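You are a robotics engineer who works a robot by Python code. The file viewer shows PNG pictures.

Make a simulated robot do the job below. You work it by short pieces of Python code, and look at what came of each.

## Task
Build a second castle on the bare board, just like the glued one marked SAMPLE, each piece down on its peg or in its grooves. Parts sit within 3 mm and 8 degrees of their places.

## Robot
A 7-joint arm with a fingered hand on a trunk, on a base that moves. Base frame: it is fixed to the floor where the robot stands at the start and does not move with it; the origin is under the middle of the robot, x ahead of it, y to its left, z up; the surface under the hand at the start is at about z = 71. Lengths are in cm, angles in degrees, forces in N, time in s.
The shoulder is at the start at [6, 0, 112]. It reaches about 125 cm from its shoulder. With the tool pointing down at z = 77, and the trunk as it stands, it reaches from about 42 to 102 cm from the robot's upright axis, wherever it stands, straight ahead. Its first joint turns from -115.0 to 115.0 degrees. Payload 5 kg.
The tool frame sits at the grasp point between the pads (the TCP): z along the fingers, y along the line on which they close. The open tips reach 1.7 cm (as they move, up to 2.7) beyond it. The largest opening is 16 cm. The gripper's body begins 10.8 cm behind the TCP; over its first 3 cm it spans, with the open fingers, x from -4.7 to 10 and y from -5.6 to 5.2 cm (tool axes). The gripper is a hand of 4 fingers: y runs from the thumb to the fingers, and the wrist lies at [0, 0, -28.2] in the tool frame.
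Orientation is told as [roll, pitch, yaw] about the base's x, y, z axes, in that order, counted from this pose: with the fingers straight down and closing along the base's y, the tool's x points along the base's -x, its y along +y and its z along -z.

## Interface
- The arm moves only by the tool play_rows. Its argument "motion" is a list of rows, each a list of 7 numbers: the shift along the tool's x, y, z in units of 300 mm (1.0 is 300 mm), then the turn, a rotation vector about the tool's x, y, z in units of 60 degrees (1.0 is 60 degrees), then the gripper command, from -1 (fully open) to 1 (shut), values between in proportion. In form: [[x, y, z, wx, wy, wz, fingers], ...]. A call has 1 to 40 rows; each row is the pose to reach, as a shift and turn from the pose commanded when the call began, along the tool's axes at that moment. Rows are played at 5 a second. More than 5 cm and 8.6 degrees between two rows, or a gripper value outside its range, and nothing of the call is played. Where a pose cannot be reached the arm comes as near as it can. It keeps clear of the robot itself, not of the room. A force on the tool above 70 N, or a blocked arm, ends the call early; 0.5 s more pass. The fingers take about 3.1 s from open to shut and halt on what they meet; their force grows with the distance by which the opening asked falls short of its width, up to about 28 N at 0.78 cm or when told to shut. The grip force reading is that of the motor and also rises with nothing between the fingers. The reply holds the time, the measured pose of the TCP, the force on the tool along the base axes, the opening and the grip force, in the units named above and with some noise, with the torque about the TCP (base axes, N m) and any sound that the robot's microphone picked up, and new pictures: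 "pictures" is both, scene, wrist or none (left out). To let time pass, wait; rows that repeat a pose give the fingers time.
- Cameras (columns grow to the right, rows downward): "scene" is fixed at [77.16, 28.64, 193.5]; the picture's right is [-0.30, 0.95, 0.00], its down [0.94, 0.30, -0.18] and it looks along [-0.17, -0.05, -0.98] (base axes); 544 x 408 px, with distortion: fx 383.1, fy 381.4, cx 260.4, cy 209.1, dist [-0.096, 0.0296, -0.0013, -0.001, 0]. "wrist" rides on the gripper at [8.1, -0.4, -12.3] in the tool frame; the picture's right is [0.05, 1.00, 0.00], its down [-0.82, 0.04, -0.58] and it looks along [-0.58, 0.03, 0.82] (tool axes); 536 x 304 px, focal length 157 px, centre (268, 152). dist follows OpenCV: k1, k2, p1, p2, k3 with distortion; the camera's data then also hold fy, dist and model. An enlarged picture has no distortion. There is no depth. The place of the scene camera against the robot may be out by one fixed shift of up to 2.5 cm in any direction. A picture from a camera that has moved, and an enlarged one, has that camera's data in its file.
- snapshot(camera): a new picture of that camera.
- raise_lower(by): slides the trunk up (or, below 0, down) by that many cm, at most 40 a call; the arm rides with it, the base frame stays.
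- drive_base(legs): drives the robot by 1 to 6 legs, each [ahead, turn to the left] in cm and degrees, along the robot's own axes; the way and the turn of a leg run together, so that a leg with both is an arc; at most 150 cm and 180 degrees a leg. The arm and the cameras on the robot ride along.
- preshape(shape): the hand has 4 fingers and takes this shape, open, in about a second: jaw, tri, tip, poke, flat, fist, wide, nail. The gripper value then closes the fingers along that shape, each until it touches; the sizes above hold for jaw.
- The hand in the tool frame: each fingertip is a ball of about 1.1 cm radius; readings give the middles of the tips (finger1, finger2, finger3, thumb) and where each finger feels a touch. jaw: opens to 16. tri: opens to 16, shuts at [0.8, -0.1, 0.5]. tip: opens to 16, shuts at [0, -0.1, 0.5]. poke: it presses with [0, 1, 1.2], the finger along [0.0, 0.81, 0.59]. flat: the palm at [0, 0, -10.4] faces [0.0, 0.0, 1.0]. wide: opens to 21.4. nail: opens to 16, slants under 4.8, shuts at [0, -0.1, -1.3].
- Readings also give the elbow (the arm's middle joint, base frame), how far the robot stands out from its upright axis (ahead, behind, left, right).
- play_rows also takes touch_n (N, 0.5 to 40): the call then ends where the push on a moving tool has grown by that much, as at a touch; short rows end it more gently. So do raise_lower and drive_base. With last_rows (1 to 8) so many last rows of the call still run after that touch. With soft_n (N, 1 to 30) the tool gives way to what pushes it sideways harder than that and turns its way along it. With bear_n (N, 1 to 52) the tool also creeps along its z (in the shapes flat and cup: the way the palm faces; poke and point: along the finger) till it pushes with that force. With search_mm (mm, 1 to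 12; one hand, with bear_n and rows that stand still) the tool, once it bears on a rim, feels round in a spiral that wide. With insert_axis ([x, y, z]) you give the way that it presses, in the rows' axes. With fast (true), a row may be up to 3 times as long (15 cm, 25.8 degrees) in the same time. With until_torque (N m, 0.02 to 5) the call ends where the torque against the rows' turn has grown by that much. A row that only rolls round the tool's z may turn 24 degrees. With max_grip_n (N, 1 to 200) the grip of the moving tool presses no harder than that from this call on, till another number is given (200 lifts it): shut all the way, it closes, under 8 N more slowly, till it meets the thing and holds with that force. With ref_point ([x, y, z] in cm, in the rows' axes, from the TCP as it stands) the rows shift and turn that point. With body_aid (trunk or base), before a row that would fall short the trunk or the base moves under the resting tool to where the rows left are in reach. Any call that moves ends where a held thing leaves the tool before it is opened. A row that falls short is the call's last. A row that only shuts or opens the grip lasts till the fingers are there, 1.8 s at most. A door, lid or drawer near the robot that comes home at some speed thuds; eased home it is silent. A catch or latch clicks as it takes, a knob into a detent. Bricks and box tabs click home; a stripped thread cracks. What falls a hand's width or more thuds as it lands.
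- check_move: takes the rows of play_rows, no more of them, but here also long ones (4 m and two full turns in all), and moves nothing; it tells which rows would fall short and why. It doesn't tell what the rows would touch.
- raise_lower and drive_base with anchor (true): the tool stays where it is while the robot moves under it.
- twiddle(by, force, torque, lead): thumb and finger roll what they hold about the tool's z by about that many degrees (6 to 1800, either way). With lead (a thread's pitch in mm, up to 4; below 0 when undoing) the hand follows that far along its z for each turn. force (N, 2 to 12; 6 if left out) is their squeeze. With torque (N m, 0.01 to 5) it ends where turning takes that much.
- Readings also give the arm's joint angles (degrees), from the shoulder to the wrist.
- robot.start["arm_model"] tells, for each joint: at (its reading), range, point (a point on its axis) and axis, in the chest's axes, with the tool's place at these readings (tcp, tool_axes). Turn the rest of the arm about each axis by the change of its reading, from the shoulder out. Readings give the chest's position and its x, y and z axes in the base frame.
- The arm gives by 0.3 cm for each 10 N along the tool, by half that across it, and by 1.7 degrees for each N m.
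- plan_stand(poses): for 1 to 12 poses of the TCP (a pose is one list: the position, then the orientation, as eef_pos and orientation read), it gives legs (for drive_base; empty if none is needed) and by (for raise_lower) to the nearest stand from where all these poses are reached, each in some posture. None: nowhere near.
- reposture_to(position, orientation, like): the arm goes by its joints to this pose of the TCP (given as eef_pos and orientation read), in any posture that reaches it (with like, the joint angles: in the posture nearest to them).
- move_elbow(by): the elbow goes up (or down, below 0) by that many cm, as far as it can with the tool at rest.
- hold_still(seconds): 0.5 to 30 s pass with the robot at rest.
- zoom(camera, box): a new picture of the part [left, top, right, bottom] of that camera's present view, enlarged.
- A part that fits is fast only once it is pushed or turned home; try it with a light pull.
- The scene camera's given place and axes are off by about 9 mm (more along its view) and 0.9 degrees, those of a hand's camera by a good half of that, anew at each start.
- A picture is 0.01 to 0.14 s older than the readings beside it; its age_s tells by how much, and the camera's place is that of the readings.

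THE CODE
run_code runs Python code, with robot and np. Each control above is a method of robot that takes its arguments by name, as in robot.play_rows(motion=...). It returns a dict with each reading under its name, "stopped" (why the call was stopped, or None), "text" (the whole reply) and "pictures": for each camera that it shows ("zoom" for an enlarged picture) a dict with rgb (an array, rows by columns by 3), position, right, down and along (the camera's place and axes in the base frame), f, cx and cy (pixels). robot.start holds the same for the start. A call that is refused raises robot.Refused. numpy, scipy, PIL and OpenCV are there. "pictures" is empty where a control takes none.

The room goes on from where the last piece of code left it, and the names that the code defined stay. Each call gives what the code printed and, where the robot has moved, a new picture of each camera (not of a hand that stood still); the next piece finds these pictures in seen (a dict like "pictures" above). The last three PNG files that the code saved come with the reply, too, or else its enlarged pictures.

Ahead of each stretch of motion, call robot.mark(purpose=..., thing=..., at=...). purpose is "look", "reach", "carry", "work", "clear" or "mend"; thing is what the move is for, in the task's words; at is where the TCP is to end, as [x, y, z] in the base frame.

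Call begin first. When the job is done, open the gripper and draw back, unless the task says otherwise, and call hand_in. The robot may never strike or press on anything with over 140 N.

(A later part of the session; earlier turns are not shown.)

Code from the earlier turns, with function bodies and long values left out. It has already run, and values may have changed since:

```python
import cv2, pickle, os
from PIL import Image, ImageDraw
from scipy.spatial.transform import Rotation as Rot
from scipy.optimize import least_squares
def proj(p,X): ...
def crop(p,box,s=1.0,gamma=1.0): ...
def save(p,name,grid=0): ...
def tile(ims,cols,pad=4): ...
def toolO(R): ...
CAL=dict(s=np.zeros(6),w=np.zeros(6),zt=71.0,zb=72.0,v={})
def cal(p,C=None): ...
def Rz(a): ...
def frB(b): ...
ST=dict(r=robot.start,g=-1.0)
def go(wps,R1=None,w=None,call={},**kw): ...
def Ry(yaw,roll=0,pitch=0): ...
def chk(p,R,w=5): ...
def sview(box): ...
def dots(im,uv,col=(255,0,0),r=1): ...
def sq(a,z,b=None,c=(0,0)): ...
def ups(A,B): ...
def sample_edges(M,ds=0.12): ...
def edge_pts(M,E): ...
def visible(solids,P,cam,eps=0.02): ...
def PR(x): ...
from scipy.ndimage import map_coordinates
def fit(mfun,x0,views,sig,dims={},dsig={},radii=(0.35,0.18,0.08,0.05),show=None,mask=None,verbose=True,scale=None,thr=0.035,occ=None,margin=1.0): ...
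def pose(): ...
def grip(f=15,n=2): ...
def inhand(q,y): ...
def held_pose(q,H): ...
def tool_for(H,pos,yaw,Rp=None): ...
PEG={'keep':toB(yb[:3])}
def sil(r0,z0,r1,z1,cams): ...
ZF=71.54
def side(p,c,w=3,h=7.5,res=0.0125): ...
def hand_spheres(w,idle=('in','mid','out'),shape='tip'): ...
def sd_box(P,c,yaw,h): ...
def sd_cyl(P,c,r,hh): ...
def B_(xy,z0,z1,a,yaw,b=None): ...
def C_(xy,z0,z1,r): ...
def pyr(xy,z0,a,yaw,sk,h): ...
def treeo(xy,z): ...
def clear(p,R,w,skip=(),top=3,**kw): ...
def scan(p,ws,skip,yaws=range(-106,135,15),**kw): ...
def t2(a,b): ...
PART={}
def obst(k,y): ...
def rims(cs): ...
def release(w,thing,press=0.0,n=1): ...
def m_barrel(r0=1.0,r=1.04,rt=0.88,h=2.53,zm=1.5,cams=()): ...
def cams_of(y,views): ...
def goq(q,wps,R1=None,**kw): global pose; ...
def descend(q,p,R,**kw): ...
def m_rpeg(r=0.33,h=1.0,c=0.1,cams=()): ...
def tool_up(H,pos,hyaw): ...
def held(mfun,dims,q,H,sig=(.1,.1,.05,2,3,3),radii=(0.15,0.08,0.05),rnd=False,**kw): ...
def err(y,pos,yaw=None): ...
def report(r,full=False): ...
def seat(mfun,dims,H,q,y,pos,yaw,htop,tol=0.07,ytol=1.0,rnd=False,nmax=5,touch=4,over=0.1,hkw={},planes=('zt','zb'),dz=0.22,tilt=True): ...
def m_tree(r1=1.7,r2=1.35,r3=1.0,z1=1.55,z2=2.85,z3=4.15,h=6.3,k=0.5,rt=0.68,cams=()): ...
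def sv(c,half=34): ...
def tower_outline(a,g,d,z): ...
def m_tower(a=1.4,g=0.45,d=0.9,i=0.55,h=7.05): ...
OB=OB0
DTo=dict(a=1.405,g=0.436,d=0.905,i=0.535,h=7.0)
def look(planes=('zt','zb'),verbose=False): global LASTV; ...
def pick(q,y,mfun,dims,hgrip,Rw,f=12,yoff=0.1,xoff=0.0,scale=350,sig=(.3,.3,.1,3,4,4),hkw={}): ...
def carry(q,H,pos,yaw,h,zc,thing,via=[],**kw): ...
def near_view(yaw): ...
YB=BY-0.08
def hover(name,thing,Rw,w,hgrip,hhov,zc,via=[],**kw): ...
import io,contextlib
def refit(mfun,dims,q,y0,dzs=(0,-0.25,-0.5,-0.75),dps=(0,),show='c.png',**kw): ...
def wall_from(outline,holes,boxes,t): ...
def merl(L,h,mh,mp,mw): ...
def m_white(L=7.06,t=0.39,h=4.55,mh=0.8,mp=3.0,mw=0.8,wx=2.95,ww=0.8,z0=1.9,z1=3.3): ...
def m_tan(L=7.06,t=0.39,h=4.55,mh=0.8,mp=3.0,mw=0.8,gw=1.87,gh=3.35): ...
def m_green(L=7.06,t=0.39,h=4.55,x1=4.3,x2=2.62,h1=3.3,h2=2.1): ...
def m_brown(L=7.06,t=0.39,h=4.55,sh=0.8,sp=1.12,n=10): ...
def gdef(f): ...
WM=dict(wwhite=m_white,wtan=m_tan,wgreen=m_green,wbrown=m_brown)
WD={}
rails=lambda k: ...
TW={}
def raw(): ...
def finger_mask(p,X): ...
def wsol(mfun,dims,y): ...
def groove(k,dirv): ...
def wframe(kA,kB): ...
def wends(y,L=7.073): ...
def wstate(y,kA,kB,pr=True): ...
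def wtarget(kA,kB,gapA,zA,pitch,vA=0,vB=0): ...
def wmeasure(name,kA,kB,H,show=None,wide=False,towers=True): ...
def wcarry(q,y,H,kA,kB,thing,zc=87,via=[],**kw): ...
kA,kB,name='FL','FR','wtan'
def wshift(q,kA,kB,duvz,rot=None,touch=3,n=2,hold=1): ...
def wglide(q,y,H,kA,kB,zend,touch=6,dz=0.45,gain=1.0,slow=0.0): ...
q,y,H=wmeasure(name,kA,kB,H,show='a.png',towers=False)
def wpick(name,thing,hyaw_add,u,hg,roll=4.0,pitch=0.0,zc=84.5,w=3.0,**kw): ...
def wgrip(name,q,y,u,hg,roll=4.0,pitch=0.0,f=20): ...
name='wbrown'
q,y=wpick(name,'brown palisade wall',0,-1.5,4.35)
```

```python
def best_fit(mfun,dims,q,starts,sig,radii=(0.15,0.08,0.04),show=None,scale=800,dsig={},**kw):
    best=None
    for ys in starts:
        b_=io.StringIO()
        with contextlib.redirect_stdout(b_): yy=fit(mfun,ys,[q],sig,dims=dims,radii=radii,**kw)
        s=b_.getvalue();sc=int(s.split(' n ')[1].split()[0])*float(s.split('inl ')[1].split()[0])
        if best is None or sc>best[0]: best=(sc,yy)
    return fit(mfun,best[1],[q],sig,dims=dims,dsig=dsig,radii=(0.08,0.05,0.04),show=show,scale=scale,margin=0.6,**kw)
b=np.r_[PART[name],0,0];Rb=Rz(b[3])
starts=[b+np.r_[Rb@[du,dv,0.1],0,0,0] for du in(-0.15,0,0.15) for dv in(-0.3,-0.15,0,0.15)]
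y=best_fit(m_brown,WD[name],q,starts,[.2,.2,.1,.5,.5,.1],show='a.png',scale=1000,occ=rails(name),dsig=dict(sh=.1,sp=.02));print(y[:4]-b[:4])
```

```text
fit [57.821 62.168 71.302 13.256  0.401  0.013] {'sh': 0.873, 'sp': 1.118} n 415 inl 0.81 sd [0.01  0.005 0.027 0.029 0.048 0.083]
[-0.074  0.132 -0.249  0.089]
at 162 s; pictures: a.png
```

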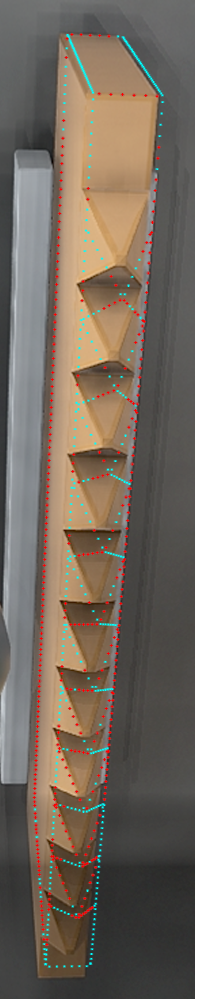

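```python
def m_brown(L=7.073,t=0.398,h=4.6,sh=0.8,sp=1.12,n=10):
    M=wall_from([(-L,0),(L,0),(L,h),(-L,h)],[],[(-L,L,0,h)],t)
    M['edges']=[e for e in M['edges'] if not(e[0][2]==h and e[1][2]==h and e[0][0]!=e[1][0])]
    e0=n*sp/2;A=np.array
    for s in(-1,1):
        M['edges']+=[(A([-L,s*t,h]),A([-e0,s*t,h])),(A([L,s*t,h]),A([e0,s*t,h]))]
    M['edges'].append((A([-e0,t,h]),A([e0,t,h])))
    for k in range(n):
        c=(k-(n-1)/2)*sp;M['solids'].append(np.array(sq(sp/2,h,t,(c,0))+[(c,0,h+sh)]))
    for k in range(n+1): M['edges'].append((A([-e0+k*sp,-t,h]),A([-e0+k*sp,t,h])))
    return M
WM['wbrown']=m_brown;WD['wbrown']=gdef(m_brown)
q=look(('zt',),True)
y=fit(m_brown,b,[q],[.1,.1,.05,.3,.5,.1],dims=WD[name],dsig=dict(sp=.03,sh=.1),radii=(0.12,0.06,0.04),occ=rails(name),show='a.png',scale=1000,margin=0.6);print(y[:4]-b[:4])
```

```text
locate [ 0.013  0.003 -0.233  0.082 -0.485  0.032] sd [0.064 0.047 0.029 0.102 0.101 0.119] n [11] med 0.017
fit [57.87  62.056 71.476 12.828  0.083  0.043] {'sp': 1.131, 'sh': 0.8} n 208 inl 0.82 sd [0.01  0.007 0.027 0.031 0.091 0.081]
[-0.026  0.02  -0.075 -0.339]
at 162 s; pictures: a.png
```

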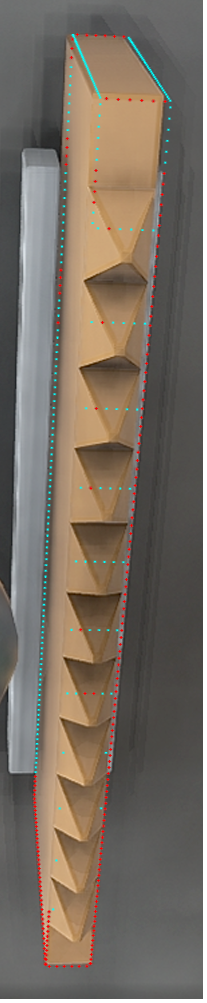

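```python
WD['wbrown'].update(n=11,sp=1.11)
def m_brown2(**d):
    M=m_brown(**d);n,sp,h,t,sh=d['n'],d['sp'],d['h'],d['t'],d['sh']
    for k in range(n):
        c=(k-(n-1)/2)*sp;bs=sq(sp/2,h,t,(c,0));M['edges']+=ups(bs,[(c,0,h+sh)]*4)
    return M
starts=[b+np.r_[Rb@[du,dv,0],dy,0,0] for du in(0,) for dv in(-0.15,-0.08,0) for dy in(0,0.4)]
y=best_fit(m_brown,WD[name],q,starts,[.1,.1,.05,.5,.5,.1],radii=(0.08,0.05),occ=rails(name),dsig=dict(sp=.03));WD[name]['sp']=y[6]
y=fit(m_brown2,y[:6],[q],[.1,.1,.05,.3,.5,.1],dims=WD[name],dsig=dict(sp=.03,sh=.1),radii=(0.06,0.04),occ=rails(name),show='a.png',scale=1000,margin=0.6);print(y[:4]-b[:4])
```

```text
fit [57.886 62.018 71.427 13.186  0.029  0.03 ] {'sp': 1.106} n 255 inl 0.94 sd [0.009 0.006 0.015 0.024 0.071 0.071]
fit [57.889 62.02  71.413 13.173  0.015 -0.03 ] {'sp': 1.105, 'sh': 0.918} n 549 inl 0.84 sd [0.009 0.006 0.014 0.021 0.063 0.069]
[-0.007 -0.016 -0.137  0.007]
at 162 s; pictures: a.png
```

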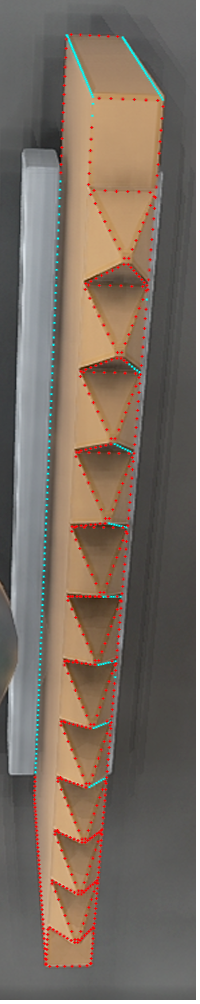

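```python
WD['wbrown'].update(sp=1.105,sh=0.87)
def wgrip(name,q,y,u,hg,roll=4.0,pitch=0.0,f=20):
    Rw=Ry(y[3],roll,pitch);pw=y[:3]+[0,0,hg]+Rz(y[3])@[u,-0.04,0]
    descend(q,pw,Rw,hold=1);grip(f)
    q=raw();Rb=Rz(y[3]);c=q['tcp']+q['R']@[0,0.02,0.5]
    starts=[]
    for rl in(-4,-2,0,2,4):
        for du in(-0.15,0.0,0.15):
            Rp=Rot.from_euler('xyz',[rl,0,y[3]],degrees=True).as_matrix();starts.append(np.r_[c-Rp@[u+du,0,hg-0.5],y[3],rl,0])
    y=best_fit(WM[name],WD[name],q,starts,(.3,.3,.2,1,3,1),occ=rails(name),show='a.png',scale=700)
    H=inhand(q,y);print('in hand',H[0],'tool at upright',toolO(H[1].T),ST['r'].get('touch'))
    return q,y,H
q,y,H=wgrip(name,q,y,-1.5,4.4)
kA,kB='BL','BR'
c,Rp=wtarget(kA,kB,0.04,-7.0,0);t_,R_=tool_for(H,c,0,Rp);print(toolO(R_),clear(t_,R_,0.4,(),shape='jaw'),clear(t_,R_,2.0,(),shape='jaw'),chk(t_,R_)[:25])
```

```text
t=163.5 p=[56.72, 61.52, 76.08] o=[4.2, 0.2, 13.3] F=[0.2, 0.0, 0.1] w=2.91 g=0.1  
t=165.2 p=[56.72, 61.56, 76.05] o=[4.2, 0.2, 13.3] F=[-0.12, 0.0, 0.14] w=0.27 g=19.7  
fit [57.826 62.294 71.629 13.23   7.34   0.596] {} n 300 inl 0.90 sd [0.014 0.006 0.02  0.027 0.052 0.102]
in hand [-1.516  0.11   4.303] tool at upright [-3.067 -0.314  0.27 ] [[3.02, 0.26, 0.56], [-0.12, 0.13, 0.57], [-3.04, 0.19, 0.57], [0.06, -0.65, 0.48]]
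[ -3.067  -0.314 -75.551] [(0.94, 'twBL'), (0.98, 'keep'), (1.0, 'tree')] [(0.58, 'keep'), (0.63, 'tree'), (1.06, 'twBL')] every row is in reach
fin
at 165 s; pictures: scene, wrist, a.png
```

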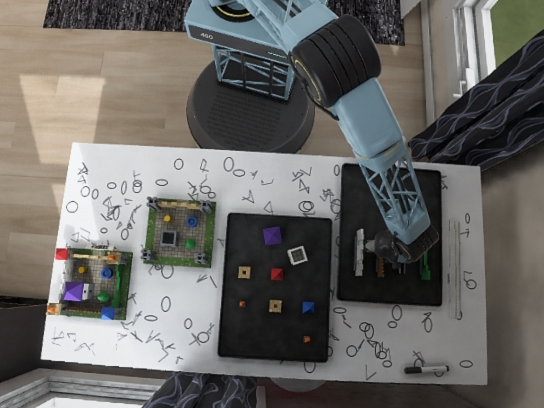

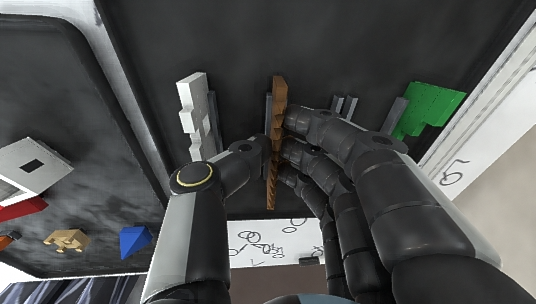

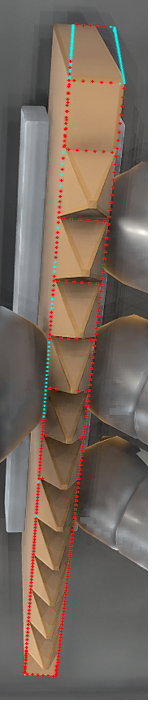

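```python
def roll_starts(y,rolls,piv=4.6):
    out=[];top=y[:3]+PR(y[:6])@[0,0,piv]
    for rl in rolls:
        Rp=Rot.from_euler('xyz',[rl,y[5],y[3]],degrees=True).as_matrix();out.append(np.r_[top-Rp@[0,0,piv],y[3],rl,y[5]])
    return out
y=best_fit(WM[name],WD[name],q,roll_starts(y,np.arange(0,7,0.75)),(.3,.3,.2,1,3,1),radii=(0.08,0.05),occ=rails(name),show='a.png',scale=800)
H=inhand(q,y);print(H[0],toolO(H[1].T))
```

```text
fit [57.826 62.294 71.629 13.23   7.34   0.596] {} n 300 inl 0.90 sd [0.014 0.006 0.02  0.027 0.052 0.102]
[-1.516  0.11   4.303] [-3.067 -0.314  0.27 ]
at 165 s; pictures: a.png
```

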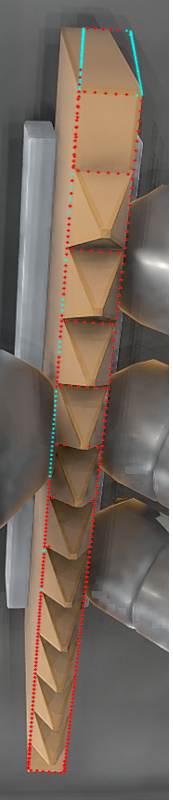

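```python
LF={}
def fit(mfun,x0,views,sig,dims={},dsig={},radii=(0.35,0.18,0.08,0.05),show=None,mask=None,verbose=True,scale=None,thr=0.035,occ=None,margin=1.0):
    x0=np.r_[x0,np.zeros(6-len(x0))];names=list(dsig)
    y0=np.r_[x0,[dims[n] for n in names]];sg=np.r_[sig,[dsig[n] for n in names]];y=y0.copy()
    mk=lambda y:mfun(**{**dims,**dict(zip(names,y[6:]))})
    M0=mk(y);E=sample_edges(M0);P0=edge_pts(M0,E)[0];ims=[]
    for v in views:
        uv=proj(v,P0@PR(y[:6]).T+y[:3]);mg=int(1.5*v['f']/np.linalg.norm(y[:3]-v['position']))+10
        l,t=np.maximum(uv.min(0).astype(int)-mg,0);r,b=uv.max(0).astype(int)+mg
        im=cv2.GaussianBlur(np.log(v['rgb'][t:b,l:r].astype(np.float32)+25),(0,0),0.9);ims.append((im,l,t))
    for rad in radii:
        M=mk(y);R=PR(y[:6]);P,D=edge_pts(M,E);X=P@R.T+y[:3];ob=[]
        for v,(im,l,t) in zip(views,ims):
            vis=visible(M['solids'],P,R.T@(v['position']-y[:3]),eps=0.004)&finger_mask(v,X)
            if occ: vis&=visible(occ,X,v['position'])
            if mask is not None: vis&=mask(P,X,v)
            uv=proj(v,X);tg=proj(v,X+0.01*D@R.T)-uv;ln=np.linalg.norm(tg,axis=1);tg/=ln[:,None]+1e-12
            pp=v['f']/((X-v['position'])@v['along']);keep=(np.arange(len(X))*0.618%1)<ln/(0.005*pp);vis&=keep&(ln>0.0008*pp)
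            vis&=(uv[:,0]>4)&(uv[:,1]>4)&(uv[:,0]<v['rgb'].shape[1]-4)&(uv[:,1]<v['rgb'].shape[0]-4)
            idx=np.where(vis)[0]
            if len(idx)==0: ob.append((idx,np.zeros((0,2)),np.zeros((0,2)),np.zeros(0)));continue
            nr=np.c_[-tg[idx,1],tg[idx,0]];rp=max(2.0,rad*np.median(pp));s=np.arange(-np.ceil(rp)-1,np.ceil(rp)+1.01,0.5)
            prof=0
            for o in(-1.5,0,1.5):
                Q=uv[idx,None]+s[None,:,None]*nr[:,None]+o*tg[idx,None]-[l,t]
                prof=prof+np.stack([map_coordinates(im[...,c],[Q[...,1],Q[...,0]],order=1,mode='nearest') for c in range(3)],-1)/3
            G=np.linalg.norm(prof[:,2:]-prof[:,:-2],axis=-1);ss=s[1:-1]
            pk=np.zeros_like(G);pk[:,1:-1]=np.where((G[:,1:-1]>=G[:,:-2])&(G[:,1:-1]>G[:,2:])&(G[:,1:-1]>thr),np.sqrt(G[:,1:-1]),0)
            j=(pk*np.exp(-0.5*(ss/rp*1.2)**2)).argmax(1);a=np.arange(len(idx));good=pk[a,j]>0;j=np.clip(j,1,len(ss)-2)
            den=G[a,j-1]-2*G[a,j]+G[a,j+1];off=ss[j]+0.5*np.where(den<-1e-9,(G[a,j-1]-G[a,j+1])/(2*den-1e-12),0)
            ob.append((idx[good],(uv[idx]+off[:,None]*nr)[good],nr[good],pp[idx][good]))
        sc=max(rad/4,0.012)
        def res(y,raw=False):
            X=(edge_pts(mk(y),E)[0] if names else P0)@PR(y[:6]).T+y[:3]
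            r=np.concatenate([((proj(v,X[i])-u)*n).sum(1)/pp for v,(i,u,n,pp) in zip(views,ob)])
            if raw: return r
            q=r/sc;return np.r_[np.sign(q)*np.sqrt(np.log1p(q*q))*0.5,(y-y0)/sg]
        so=least_squares(res,y,x_scale=np.minimum(sg,1.0));y=so.x
    r=res(y,True);sd=np.sqrt(np.diag(np.linalg.inv(so.jac.T@so.jac)))
    U=np.concatenate([u*0+(u+1e4*k) for k,(i,u,n,pp) in enumerate(ob)]);cell=0.15*np.median(np.concatenate([o[3] for o in ob])) if len(r) else 1
    LF.update(n=len(r),inl=float((np.abs(r)<0.025).mean()) if len(r) else 0,score=len(np.unique((U[np.abs(r)<0.02]/cell).astype(int),axis=0)))
    if verbose: print('fit',y[:6].round(3),dict(zip(names,y[6:].round(3).tolist())),'n',len(r),'inl %.2f'%LF['inl'],'score',LF['score'])
    if show:
        M=mk(y);R=PR(y[:6]);P,_=edge_pts(M,E);X=P@R.T+y[:3];out=[]
        for v,(i,u,n,pp) in zip(views,ob):
            uv=proj(v,X);mg=margin*v['f']/np.linalg.norm(y[:3]-v['position']);l,t=uv.min(0)-mg;r_,b=uv.max(0)+mg
            q=crop(v,[l,t,r_,b],(scale or 480)/max(r_-l,b-t),0.7)
            vis=visible(M['solids'],P,R.T@(v['position']-y[:3]),eps=0.004);dots(q['rgb'],proj(q,X[vis]),(0,255,255),0.6);dots(q['rgb'],proj(q,X[i]),(255,0,0),0.9);out.append(q['rgb'])
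        save(tile(out,len(out)),show)
    return y
def best_fit(mfun,dims,q,starts,sig,radii=(0.15,0.08,0.04),show=None,scale=800,dsig={},margin=0.6,**kw):
    rs=[]
    for ys in starts:
        yy=fit(mfun,ys,[q],sig,dims=dims,radii=radii,verbose=False,**kw);rs.append((LF['score'],yy))
    best=max(rs,key=lambda a:a[0])
    return fit(mfun,best[1],[q],sig,dims=dims,dsig=dsig,radii=(0.06,0.04),show=show,scale=scale,margin=margin,**kw)
y=best_fit(WM[name],WD[name],q,roll_starts(y,np.arange(0,7,0.75)),(.3,.3,.2,1,3,1),radii=(0.08,0.05),occ=rails(name),show='a.png',scale=800)
H=inhand(q,y);print(H[0],toolO(H[1].T))
```

```text
fit [57.826 62.294 71.629 13.231  7.339  0.6  ] {} n 306 inl 0.90 score 183
[-1.517  0.11   4.303] [-3.066 -0.318  0.27 ]
at 165 s; pictures: a.png
```

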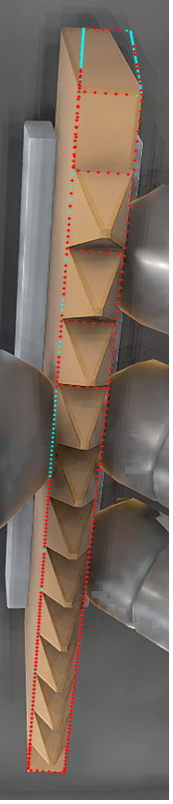

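```python
for ys in roll_starts(y,np.arange(1,7,0.75)):
    yy=fit(WM[name],ys,[q],(.3,.3,.2,1,3,1),dims=WD[name],radii=(0.08,0.05),occ=rails(name),verbose=False);print(ys[4].round(2),yy.round(2),LF)
yy=fit(WM[name],roll_starts(y,[3.0])[0],[q],(.3,.3,.2,1,3,1),dims=WD[name],radii=(0.1,0.05),occ=rails(name),show='a.png',scale=800,margin=0.6)
```

```text
1.0 [57.91 61.92 71.61 13.22  2.5   0.61] {'n': 264, 'inl': 0.9431818181818182, 'score': 154}
1.75 [57.91 61.92 71.61 13.22  2.51  0.61] {'n': 264, 'inl': 0.946969696969697, 'score': 156}
2.5 [57.91 61.92 71.61 13.22  2.51  0.61] {'n': 264, 'inl': 0.946969696969697, 'score': 156}
3.25 [57.91 61.92 71.61 13.22  2.51  0.61] {'n': 264, 'inl': 0.9431818181818182, 'score': 156}
4.0 [57.91 61.92 71.61 13.22  2.53  0.61] {'n': 264, 'inl': 0.9242424242424242, 'score': 156}
4.75 [57.89 62.01 71.61 13.23  3.67  0.6 ] {'n': 247, 'inl': 0.8218623481781376, 'score': 139}
5.5 [57.87 62.11 71.62 13.2   4.94  0.58] {'n': 261, 'inl': 0.8007662835249042, 'score': 147}
6.25 [57.83 62.3  71.62 13.23  7.33  0.57] {'n': 306, 'inl': 0.8758169934640523, 'score': 182}
fit [57.908 61.917 71.61  13.224  2.51   0.611] {} n 264 inl 0.94 score 153
at 165 s; pictures: a.png
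```

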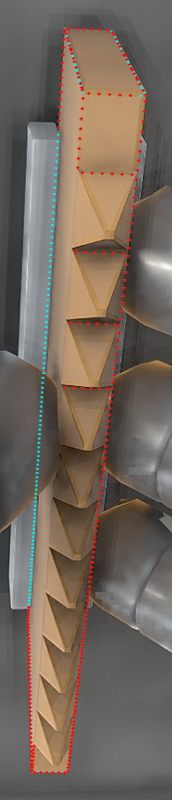

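```python
_mb=m_brown
def m_brown3(**d):
    M=_mb(**d);e0=d['n']*d['sp']/2;M['edges'].append((np.array([-e0,-d['t'],d['h']]),np.array([e0,-d['t'],d['h']])));return M
WM['wbrown']=m_brown3
def best_fit(mfun,dims,q,starts,sig,radii=(0.15,0.08,0.04),show=None,scale=800,dsig={},margin=0.6,**kw):
    rs=[]
    for ys in starts:
        yy=fit(mfun,ys,[q],sig,dims=dims,radii=radii,verbose=False,**kw);rs.append((LF['score']*LF['inl']**2,yy))
    best=max(rs,key=lambda a:a[0])
    return fit(mfun,best[1],[q],sig,dims=dims,dsig=dsig,radii=(0.06,0.04),show=show,scale=scale,margin=margin,**kw)
y=yy;H=inhand(q,y)
c,Rp=wtarget(kA,kB,0.04,-7.0,0);t_,R_=tool_for(H,c,0,Rp);print(toolO(R_),clear(t_,R_,0.4,(),shape='jaw'),clear(t_,R_,2.0,(),shape='jaw'))
wcarry(q,y,H,kA,kB,'brown palisade wall');del OB['wbrown']
q,y,H=wmeasure(name,kA,kB,H,show='a.png');print(LF)
```

```text
[  1.763  -0.35  -75.571] [(0.83, 'tree'), (0.88, 'keep'), (0.95, 'twBL')] [(0.51, 'keep'), (0.53, 'tree'), (1.09, 'twBL')]
t=170.7 p=[76.99, 3.44, 85.07] o=[1.6, -2.7, -75.5] F=[0.1, 0.4, -0.6] w=0.23 g=20.4  
   tower tilts [-0.02  0.03] [ 0.07 -0.14]
   slip in hand [ 0.01 -0.12  0.02] [ 2.06 -0.05  0.27]
   A gap,side,up [ 0.12  -0.617  1.26 ]  B [ 0.038 -0.646  1.861]  roll -2.29 pitch -2.44
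{'n': 123, 'inl': 0.959349593495935, 'score': 39}
at 171 s; pictures: scene, wrist, a.png
```

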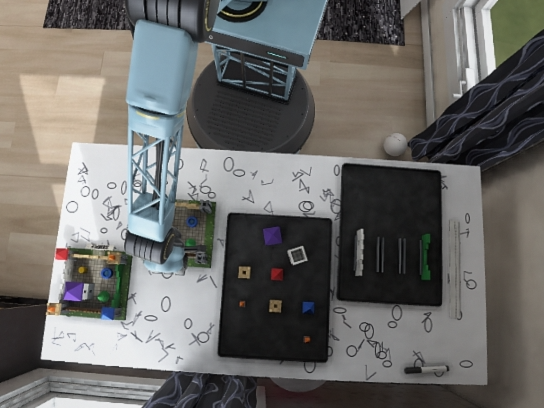

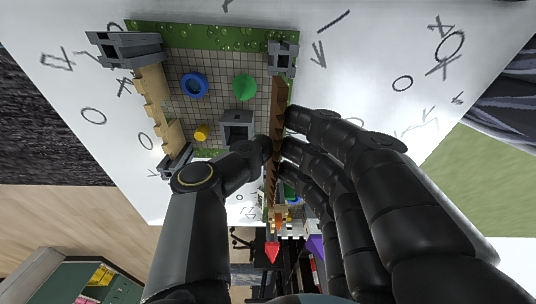

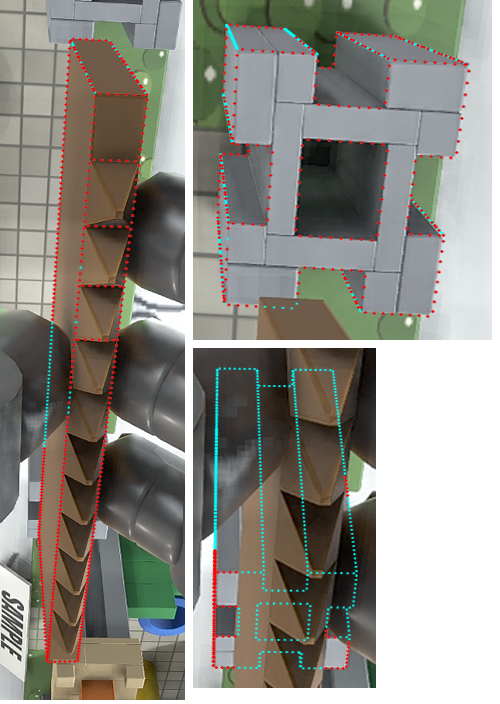

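```python
def wgoto(q,y,H,kA,kB,gapA,zA,pitch=2.0,n=3):
    c,Rp=wtarget(kA,kB,gapA,zA,pitch);dR=Rot.from_matrix(Rp@PR(y[:6]).T).as_rotvec()
    rows=[]
    for k in range(n):
        s=min(1,(k+1)/(n-1));sz=(k+1)/n;Rk=Rot.from_rotvec(dR*s*0.92).as_matrix()
        cc=y[:3]+(c-y[:3])*[s,s,sz];p=cc-Rk@(y[:3]-q['tcp'])
        rows.append(np.r_[q['R'].T@(p-q['tcp'])/30,q['R'].T@np.degrees(dR*s*0.92)/60,ST['g']].tolist())
    return report(robot.play_rows(motion=rows+[rows[-1]],pictures='none',touch_n=3))
def winsert(name,kA,kB,q,y,H,nmax=7,tol=0.042):
    for it in range(nmax):
        eA,eB=wstate(y,kA,kB,False);stp=ST['r']['stopped']
        if eA[2]<-0.2 and eB[2]<-0.15: return q,y,H,True
        if stp: print('blocked');return q,y,H,False
        if eA[2]>-0.12:
            if abs(eA[1])<tol and 0.05<eA[0]<0.36 and eA[2]<0.3: wshift(q,kA,kB,[0,-0.4*eA[1],-0.25-eA[2]],n=2)
            else: wshift(q,kA,kB,[(0.2-eA[0])*(abs(0.2-eA[0])>0.08),-0.8*eA[1],min(0,0.1-eA[2]) if eA[2]>0.16 else max(0,0.06-eA[2])],n=1)
        else:
            if abs(eB[1])<tol and eB[0]>0.035: wshift(q,kA,kB,[0,-0.4*eB[1],-0.3-eB[2]],n=2)
            else: wshift(q,kA,kB,[-max(0,0.11-eB[0])*(eB[0]<0.06),-0.8*eB[1],min(0,0.1-eB[2]) if eB[2]>0.16 else max(0,0.06-eB[2])],n=1)
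        q,y,H=wmeasure(name,kA,kB,H,show='a.png')
        if LF['inl']<0.5: print('poor fit');break
    return q,y,H,False
wgoto(q,y,H,kA,kB,0.2,0.28)
q,y,H=wmeasure(name,kA,kB,H,show='a.png')
```

```text
t=171.8 p=[77.53, 3.4, 83.97] o=[3.7, -2.5, -75.9] F=[-0.8, -0.5, -0.9] w=0.23 g=19.8  
   tower tilts [0.   0.01] [0.02 0.01]
   slip in hand [-0.02 -0.01 -0.09] [-0.03 -0.49  0.07]
   A gap,side,up [0.301 0.108 0.231]  B [-0.146 -0.063  0.909]  roll -0.01 pitch -2.76
at 172 s; pictures: scene, wrist, a.png
```

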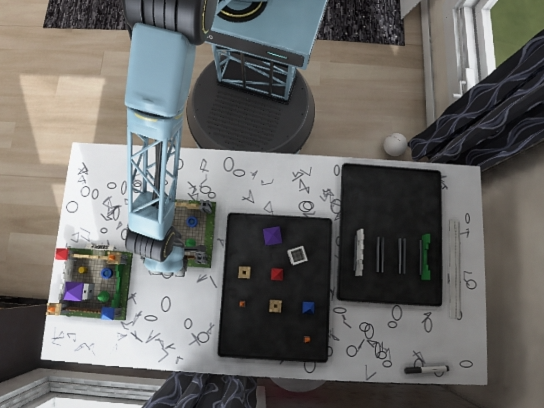

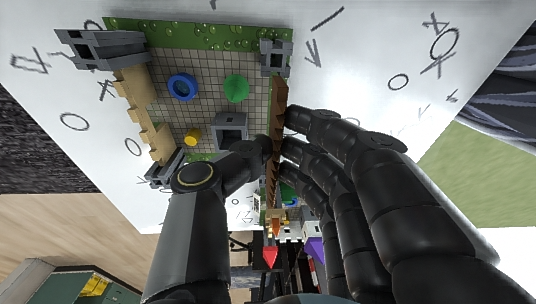

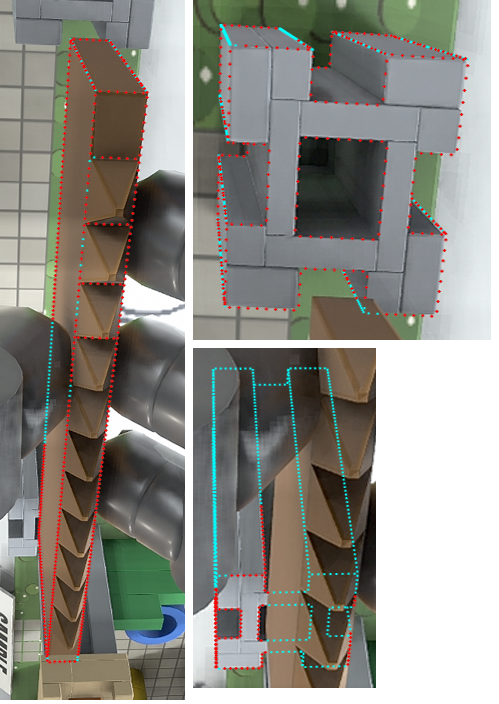

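```python
wshift(q,kA,kB,[-0.08,-0.04,-0.1],rot=[0,0,0.5],n=1)
q,y,H=wmeasure(name,kA,kB,H,show='a.png')
q,y,H,ok=winsert(name,kA,kB,q,y,H);print(ok)
```

```text
t=172.4 p=[77.55, 3.42, 83.92] o=[3.7, -2.5, -75.4] F=[-0.1, -0.5, -0.1] w=0.23 g=20.3  
   tower tilts [-0.    0.02] [ 0.1  -0.01]
   slip in hand [0.02 0.   0.07] [ 0.04  0.38 -0.06]
   A gap,side,up [0.279 0.078 0.17 ]  B [-0.119  0.061  0.748]  roll -0.06 pitch -2.37
t=173.2 p=[77.46, 3.39, 83.93] o=[3.7, -2.5, -75.5] F=[0.3, 0.1, -0.8] w=0.23 g=20.1  
   tower tilts [-0.   -0.01] [ 0.05 -0.07]
   slip in hand [-0. -0. -0.] [ 0.01 -0.02  0.03]
   A gap,side,up [ 0.277 -0.007  0.077]  B [-0.123 -0.041  0.657]  roll -0.06 pitch -2.38
t=174.2 p=[77.5, 3.45, 83.55] o=[3.7, -2.5, -75.4] F=[-0.4, -0.6, -0.3] w=0.23 g=20.0  
   tower tilts [-0.01 -0.01] [-0.03 -0.12]
   slip in hand [-0.   -0.    0.07] [ 0.1   0.21 -0.01]
   A gap,side,up [ 0.265  0.039 -0.276]  B [-0.118  0.014  0.254]  roll -0.15 pitch -2.18
t=174.8 p=[77.48, 3.62, 83.34] o=[3.7, -2.5, -75.5] F=[0.7, 0.8, -0.6] w=0.18 g=20.0  
   tower tilts [0.01 0.02] [ 0.02 -0.12]
   slip in hand [-0.02 -0.02 -0.1 ] [ 0.03 -0.53  0.19]
   A gap,side,up [ 0.07   0.036 -0.388]  B [ 0.081 -0.046  0.267]  roll -0.18 pitch -2.70
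t=175.5 p=[77.45, 3.56, 83.29] o=[3.7, -2.5, -75.4] F=[1.3, -0.5, -0.8] w=0.18 g=19.8  
   tower tilts [0.01 0.04] [ 0.08 -0.15]
   slip in hand [-0.03 -0.   -0.02] [ 0.05 -0.32  0.03]
   A gap,side,up [ 0.094  0.042 -0.551]  B [ 0.067 -0.042  0.176]  roll -0.22 pitch -3.00
t=176.1 p=[77.53, 3.63, 83.15] o=[3.7, -2.5, -75.4] F=[0.2, 0.4, -0.9] w=0.18 g=20.3  
   tower tilts [0.02 0.43] [ 0.18 -0.14]
   slip in hand [-0.   -0.   -0.05] [-0.04 -0.15  0.  ]
   A gap,side,up [ 0.077  0.034 -0.613]  B [ 0.094 -0.005  0.148]  roll -0.18 pitch -3.15
t=176.9 p=[77.42, 3.75, 82.81] o=[3.7, -2.5, -75.4] F=[-0.2, 0.4, -0.8] w=0.18 g=19.7  
   tower tilts [-0.2   0.43] [ 0.12 -0.15]
   slip in hand [-0.02 -0.01  0.  ] [ 0.12 -0.18  0.07]
   A gap,side,up [ 0.105  0.033 -1.09 ]  B [ 0.079 -0.006 -0.286]  roll -0.34 pitch -3.31
True
at 177 s; pictures: scene, wrist, a.png
```

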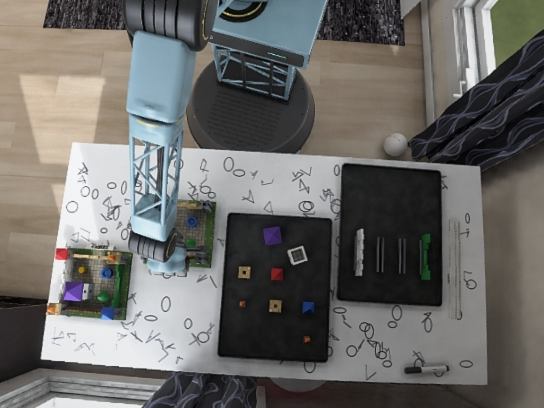

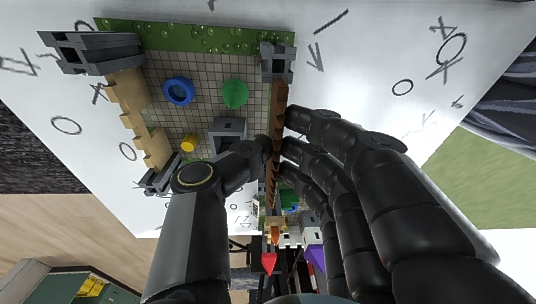

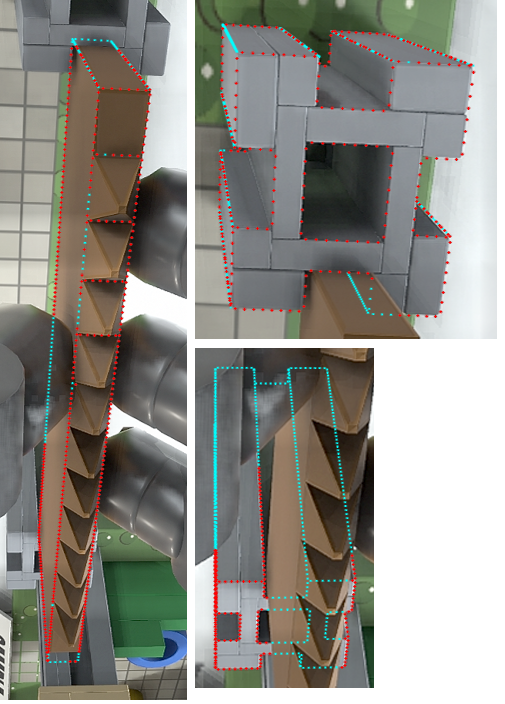

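```python
occ=sum([wsol(m_tower,DTo,TW[k]) for k in(kA,kB)],[])
Rb=Rz(y[3])
for dp in(-0.7,0,0.7,1.4):
  for dz in(-0.15,0.15):
    ys=y.copy();ys[5]+=dp;ys[2]+=dz
    yy=fit(WM[name],ys,[q],(.3,.3,.3,1,3,2),dims=WD[name],radii=(0.15,0.08,0.04),occ=occ,verbose=False);print(dp,dz,yy.round(2),LF)
A,B=wends(y);u=proj(q,B+[0,0,3.5]);ims=[crop(q,[u[0]-150,u[1]-220,u[0]+150,u[1]+80],2,0.55)['rgb']]
s=sv(B);u=proj(s,B);ims.append(crop(s,[u[0]-100,u[1]-100,u[0]+100,u[1]+100],3,0.6)['rgb'])
save(tile(ims,2),'a.png');print(ST['r'].get('touch'),ST['r']['moment'])
```

```text
-0.7 -0.15 [ 77.75   1.98  78.37 -76.21  -0.51  -2.26] {'n': 395, 'inl': 0.9291139240506329, 'score': 248}
-0.7 0.15 [ 77.74   1.93  78.54 -76.36  -0.34  -3.31] {'n': 391, 'inl': 0.8209718670076727, 'score': 221}
0 -0.15 [ 77.75   1.98  78.37 -76.2   -0.51  -2.25] {'n': 395, 'inl': 0.9316455696202531, 'score': 252}
0 0.15 [ 77.75   1.89  78.59 -76.45  -0.33  -3.84] {'n': 393, 'inl': 0.8269720101781171, 'score': 222}
0.7 -0.15 [ 77.75   1.98  78.37 -76.2   -0.51  -2.24] {'n': 396, 'inl': 0.9242424242424242, 'score': 251}
0.7 0.15 [ 77.71   1.97  78.74 -76.32  -0.14  -3.03] {'n': 382, 'inl': 0.8691099476439791, 'score': 223}
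1.4 -0.15 [ 77.74   1.99  78.4  -76.16  -0.47  -1.83] {'n': 397, 'inl': 0.9017632241813602, 'score': 244}
1.4 0.15 [ 77.71   1.98  78.75 -76.31  -0.13  -2.95] {'n': 381, 'inl': 0.8556430446194225, 'score': 216}
[[2.95, 0.37, 0.55], [0.08, 0.18, 0.62], [-2.95, 0.19, 0.64], [-0.01, -0.63, 0.5]] [0.02, 0.02, 0.01]
at 177 s; pictures: a.png
```

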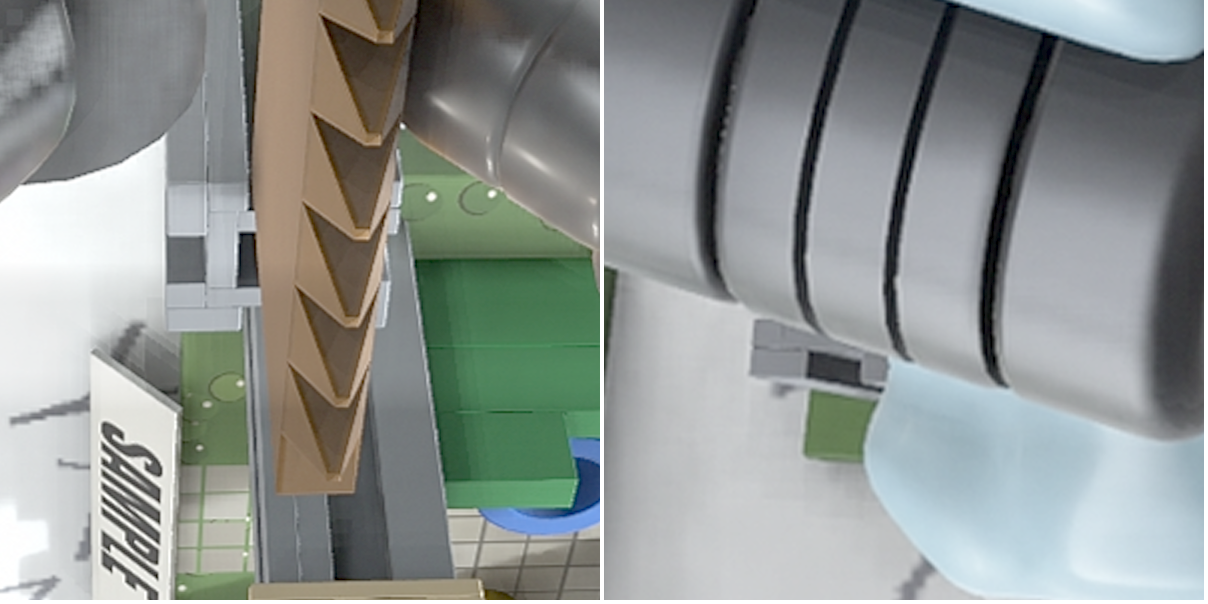

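```python
ys=y.copy();ys[2]-=0.15
y=fit(WM[name],ys,[q],(.3,.3,.3,1,3,2),dims=WD[name],radii=(0.15,0.08,0.04),occ=occ);H=inhand(q,y);wstate(y,kA,kB)
def wmeasure(name,kA,kB,H,show=None,wide=False,towers=True):
    q=look();mf,dm=WM[name],WD[name]
    occ=sum([wsol(m_tower,DTo,TW[k]) for k in(kA,kB)],[])
    y0=held_pose(q,H);starts=[y0+[0,0,dz,0,0,dp] for dz,dp in((0,0),(-.15,0),(.15,0),(-.1,.5),(.1,-.5))]
    if wide: starts+=roll_starts(y0,y0[4]+np.array([-3,-1.5,1.5,3]),4.0)
    y=best_fit(mf,dm,q,starts,(.2,.2,.2,1,3,1),radii=(0.12,0.06,0.04),occ=occ,verbose=False,show='t0.png' if show else None,scale=600,margin=1.0);lf=dict(LF)
    if towers:
        for i,k in enumerate((kA,kB)):
            TW[k]=fit(m_tower,TW[k],[q],[.015,.015,.005,1,.5,.5],dims=DTo,radii=(0.12,0.07,0.04),occ=wsol(mf,dm,y),verbose=False,show='t%d.png'%(i+1) if show else None,scale=290,margin=0.5)
    if show:
        ims=[np.array(Image.open('t%d.png'%i)) for i in range(3 if towers else 1)]
        for i in range(len(ims)): os.remove('t%d.png'%i)
        if towers:
            t=tile(ims[1:],1);o=np.full((max(t.shape[0],ims[0].shape[0]),t.shape[1]+ims[0].shape[1]+4,3),255,np.uint8);o[:ims[0].shape[0],:ims[0].shape[1]]=ims[0];o[:t.shape[0],-t.shape[1]:]=t
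        else: o=ims[0]
        save(o,show)
    H2=inhand(q,y);LF.update(lf);print('   inl %.2f'%lf['inl'],'slip',(H2[0]-H[0]).round(2),Rot.from_matrix(H2[1]@H[1].T).as_rotvec(degrees=True).round(1),'tilts',TW[kA][4:6].round(1),TW[kB][4:6].round(1))
    wstate(y,kA,kB);return q,y,H2
wglide(q,y,H,kA,kB,2.3,gain=0.9)
q,y,H=wmeasure(name,kA,kB,H,show='a.png')
if not ST['r']['stopped']:
    wglide(q,y,H,kA,kB,-0.12,gain=0.7,slow=0.6,touch=5)
    q,y,H=wmeasure(name,kA,kB,H,show='a.png',towers=False);print(y[2]-CAL['zb'])
```

```text
fit [ 77.748   1.983  78.366 -76.205  -0.509  -2.25 ] {} n 395 inl 0.93 score 252
   A gap,side,up [ 0.048  0.03  -1.134]  B [ 0.122  0.029 -0.591]  roll -0.51 pitch -2.25
t=179.1 p=[77.49, 3.46, 78.89] o=[4.0, -0.4, -75.5] F=[0.2, 0.2, -1.5] w=0.18 g=19.9  
Traceback (most recent call last):
  File "code81", line 23, in <module>
    q,y,H=wmeasure(name,kA,kB,H,show='a.png')
          ~~~~~~~~^^^^^^^^^^^^^^^^^^^^^^^^^^^
  File "code81", line 9, in wmeasure
    y=best_fit(mf,dm,q,starts,(.2,.2,.2,1,3,1),radii=(0.12,0.06,0.04),occ=occ,verbose=False,show='t0.png' if show else None,scale=600,margin=1.0);lf=dict(LF)
  File "code77", line 9, in best_fit
    yy=fit(mfun,ys,[q],sig,dims=dims,radii=radii,verbose=False,**kw);rs.append((LF['score']*LF['inl']**2,yy))
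TypeError: fit() got multiple values for keyword argument 'verbose'
at 179 s; pictures: scene, wrist, 2920_zoom.png, 2921_zoom.png, 2922_zoom.png
```

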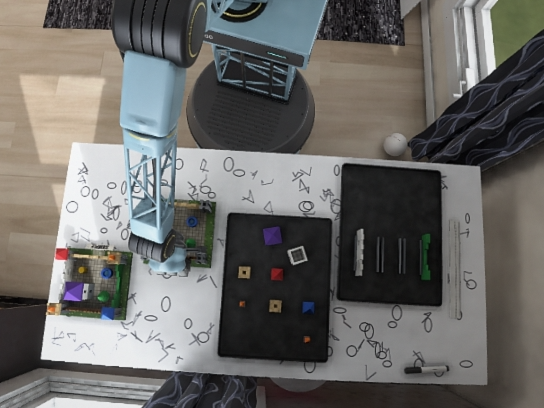

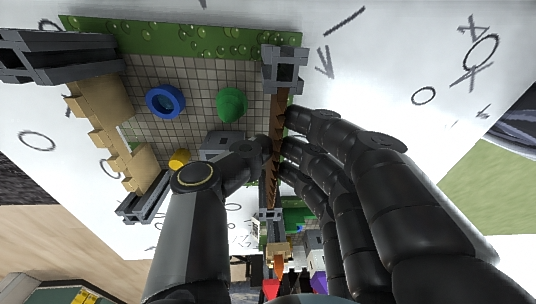

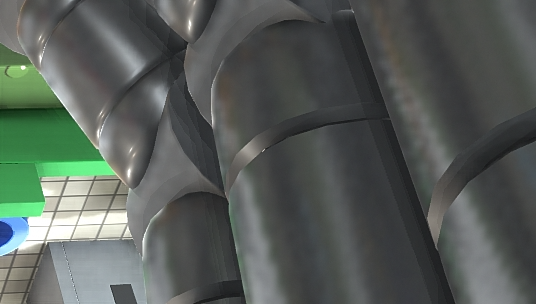

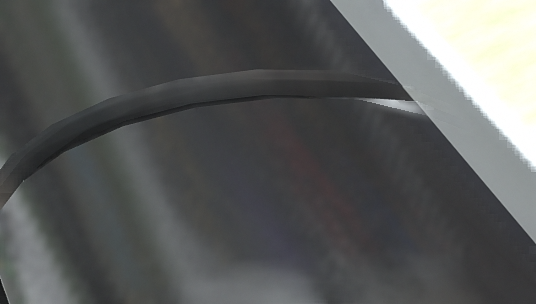

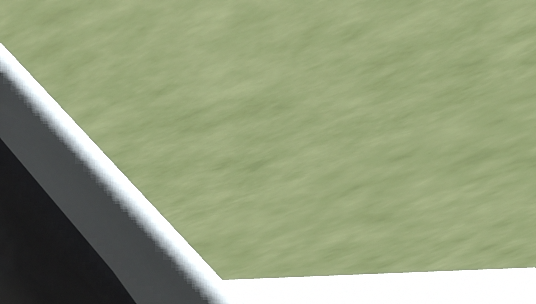

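```python
def best_fit(mfun,dims,q,starts,sig,radii=(0.15,0.08,0.04),show=None,scale=800,dsig={},margin=0.6,verbose=True,**kw):
    rs=[]
    for ys in starts:
        yy=fit(mfun,ys,[q],sig,dims=dims,radii=radii,verbose=False,**kw);rs.append((LF['score']*LF['inl']**2,yy))
    best=max(rs,key=lambda a:a[0])
    return fit(mfun,best[1],[q],sig,dims=dims,dsig=dsig,radii=(0.06,0.04),show=show,scale=scale,margin=margin,verbose=verbose,**kw)
q,y,H=wmeasure(name,kA,kB,H,show='a.png')
wglide(q,y,H,kA,kB,-0.12,gain=0.7,slow=0.6,touch=5)
q,y,H=wmeasure(name,kA,kB,H,show='a.png',towers=False);print(y[2]-CAL['zb'])
```

```text
inl 0.93 slip [ 0.08  0.   -0.09] [-0.1  0.5 -0.1] tilts [0. 0.] [0.1 0. ]
   A gap,side,up [-0.022 -0.01  -4.65 ]  B [ 0.157 -0.02  -4.75 ]  roll -0.16 pitch 0.33
t=181.8 p=[77.48, 3.46, 76.66] o=[4.0, -0.4, -75.5] F=[-0.5, 0.2, 1.5] w=0.18 g=20.0 STOP stopped in row 10: the force on the tool changed by as much as was ask 
   inl 0.90 slip [ 0.05 -0.03 -0.13] [ 0.2 -0.1  0. ] tilts [0. 0.] [0.1 0. ]
   A gap,side,up [-0.081 -0.031 -6.734]  B [ 0.216 -0.043 -6.823]  roll -0.31 pitch 0.28
0.21677062638723044
at 182 s; pictures: scene, wrist, a.png
```

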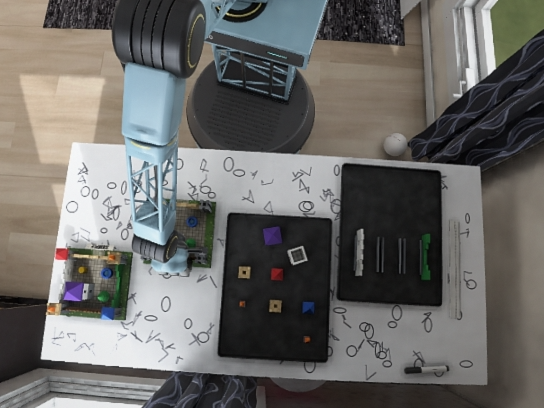

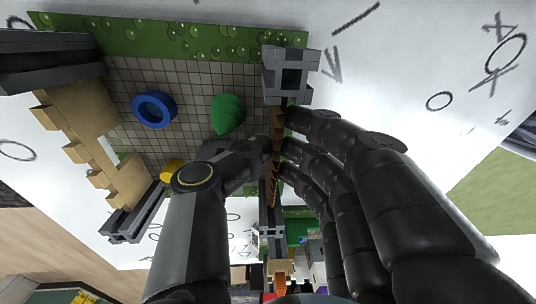

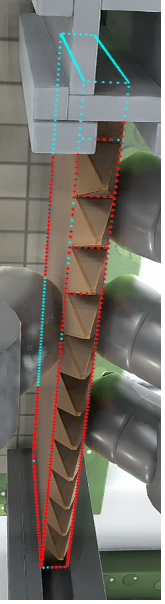

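```python
OB['pal']=obst('wtan',np.r_[frB([8.01,0,0]),YB+90])
release(2.0,'brown palisade wall')
name='wwhite'
def wpick(name,thing,hyaw_add,u,hg,roll=4.0,pitch=0.0,zc=84.5,w=3.0,**kw):
    b=np.r_[PART[name],0,0];b[3]+=hyaw_add;Rw=Ry(b[3],roll,pitch);g=b[:3]+Rz(b[3])[:,0]*u
    print(clear(g+[0,0,hg],Rw,w,(name,),shape='jaw'))
    p0=pose()[0];robot.mark(purpose='reach',thing=thing,at=(g+[0,0,hg]).tolist())
    go([(p0[0],p0[1],zc),(g[0],g[1],zc-1),(g[0],g[1],ZF+7.8)],Rw,w=w,rot=(0.1,0.92),gspan=(0.2,0.6),rad=3,hold=1,**kw)
    q=raw();Rb=Rz(b[3])
    y=best_fit(WM[name],WD[name],q,[b+np.r_[Rb@[du,dv,0.05],0,0,0] for du in(-0.15,0.15) for dv in(-0.25,-0.08,0.08,0.25)],[.2,.2,.1,.5,.5,.1],occ=rails(name),show='b.png',scale=600);print(y[:4]-b[:4])
    return q,y
q,y=wpick(name,'white wall',-180,1.7,4.4)
print(ST['r']['joint angles'])
for k in('FR','FL','BL','BR'):
    s=sv(frB(PEG[k])+[0,0,4]);TW[k]=fit(m_tower,np.r_[frB(PEG[k]),YB],[s],[.05,.05,.005,2,.05,.05],dims=DTo,radii=(0.12,0.06,0.04),verbose=False);err(TW[k],frB(PEG[k]),YB)
Sb=cal(sview([135,190,230,280]));save(crop(Sb,[0,0,Sb['rgb'].shape[1],Sb['rgb'].shape[0]],1.2,0.8),'c.png')
```

```text
t=183.1 p=[77.48, 3.46, 76.61] o=[4.0, -0.4, -75.5] F=[-0.05, -0.02, 0.7] w=2.07 g=0.2  
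[(1.83, 'rails'), (3.06, 'rim2'), (5.1, 'rim1')]
t=187.6 p=[58.15, 55.03, 79.32] o=[3.9, 0.1, -167.1] F=[-0.3, -0.1, -0.1] w=2.82 g=0.1  
fit [  59.338   55.19    71.674 -166.929   -0.075   -0.078] {} n 493 inl 0.90 score 289
[-0.153 -0.031  0.127  0.03 ]
[-66.8, 57.3, -30.3, 84.6, 29.9, 48.5, 104.5]
   err(board axes) [-0.038 -0.029 -0.   ] yaw 0.46 tilt [0.01 0.03]
   err(board axes) [-0.017 -0.007 -0.   ] yaw -1.07 tilt [-0.02  0.01]
   err(board axes) [-0.018  0.001 -0.   ] yaw 0.69 tilt [-0.02 -0.03]
   err(board axes) [ 0.011 -0.023 -0.   ] yaw 0.93 tilt [ 0.   -0.01]
at 188 s; pictures: scene, wrist, b.png, c.png
```

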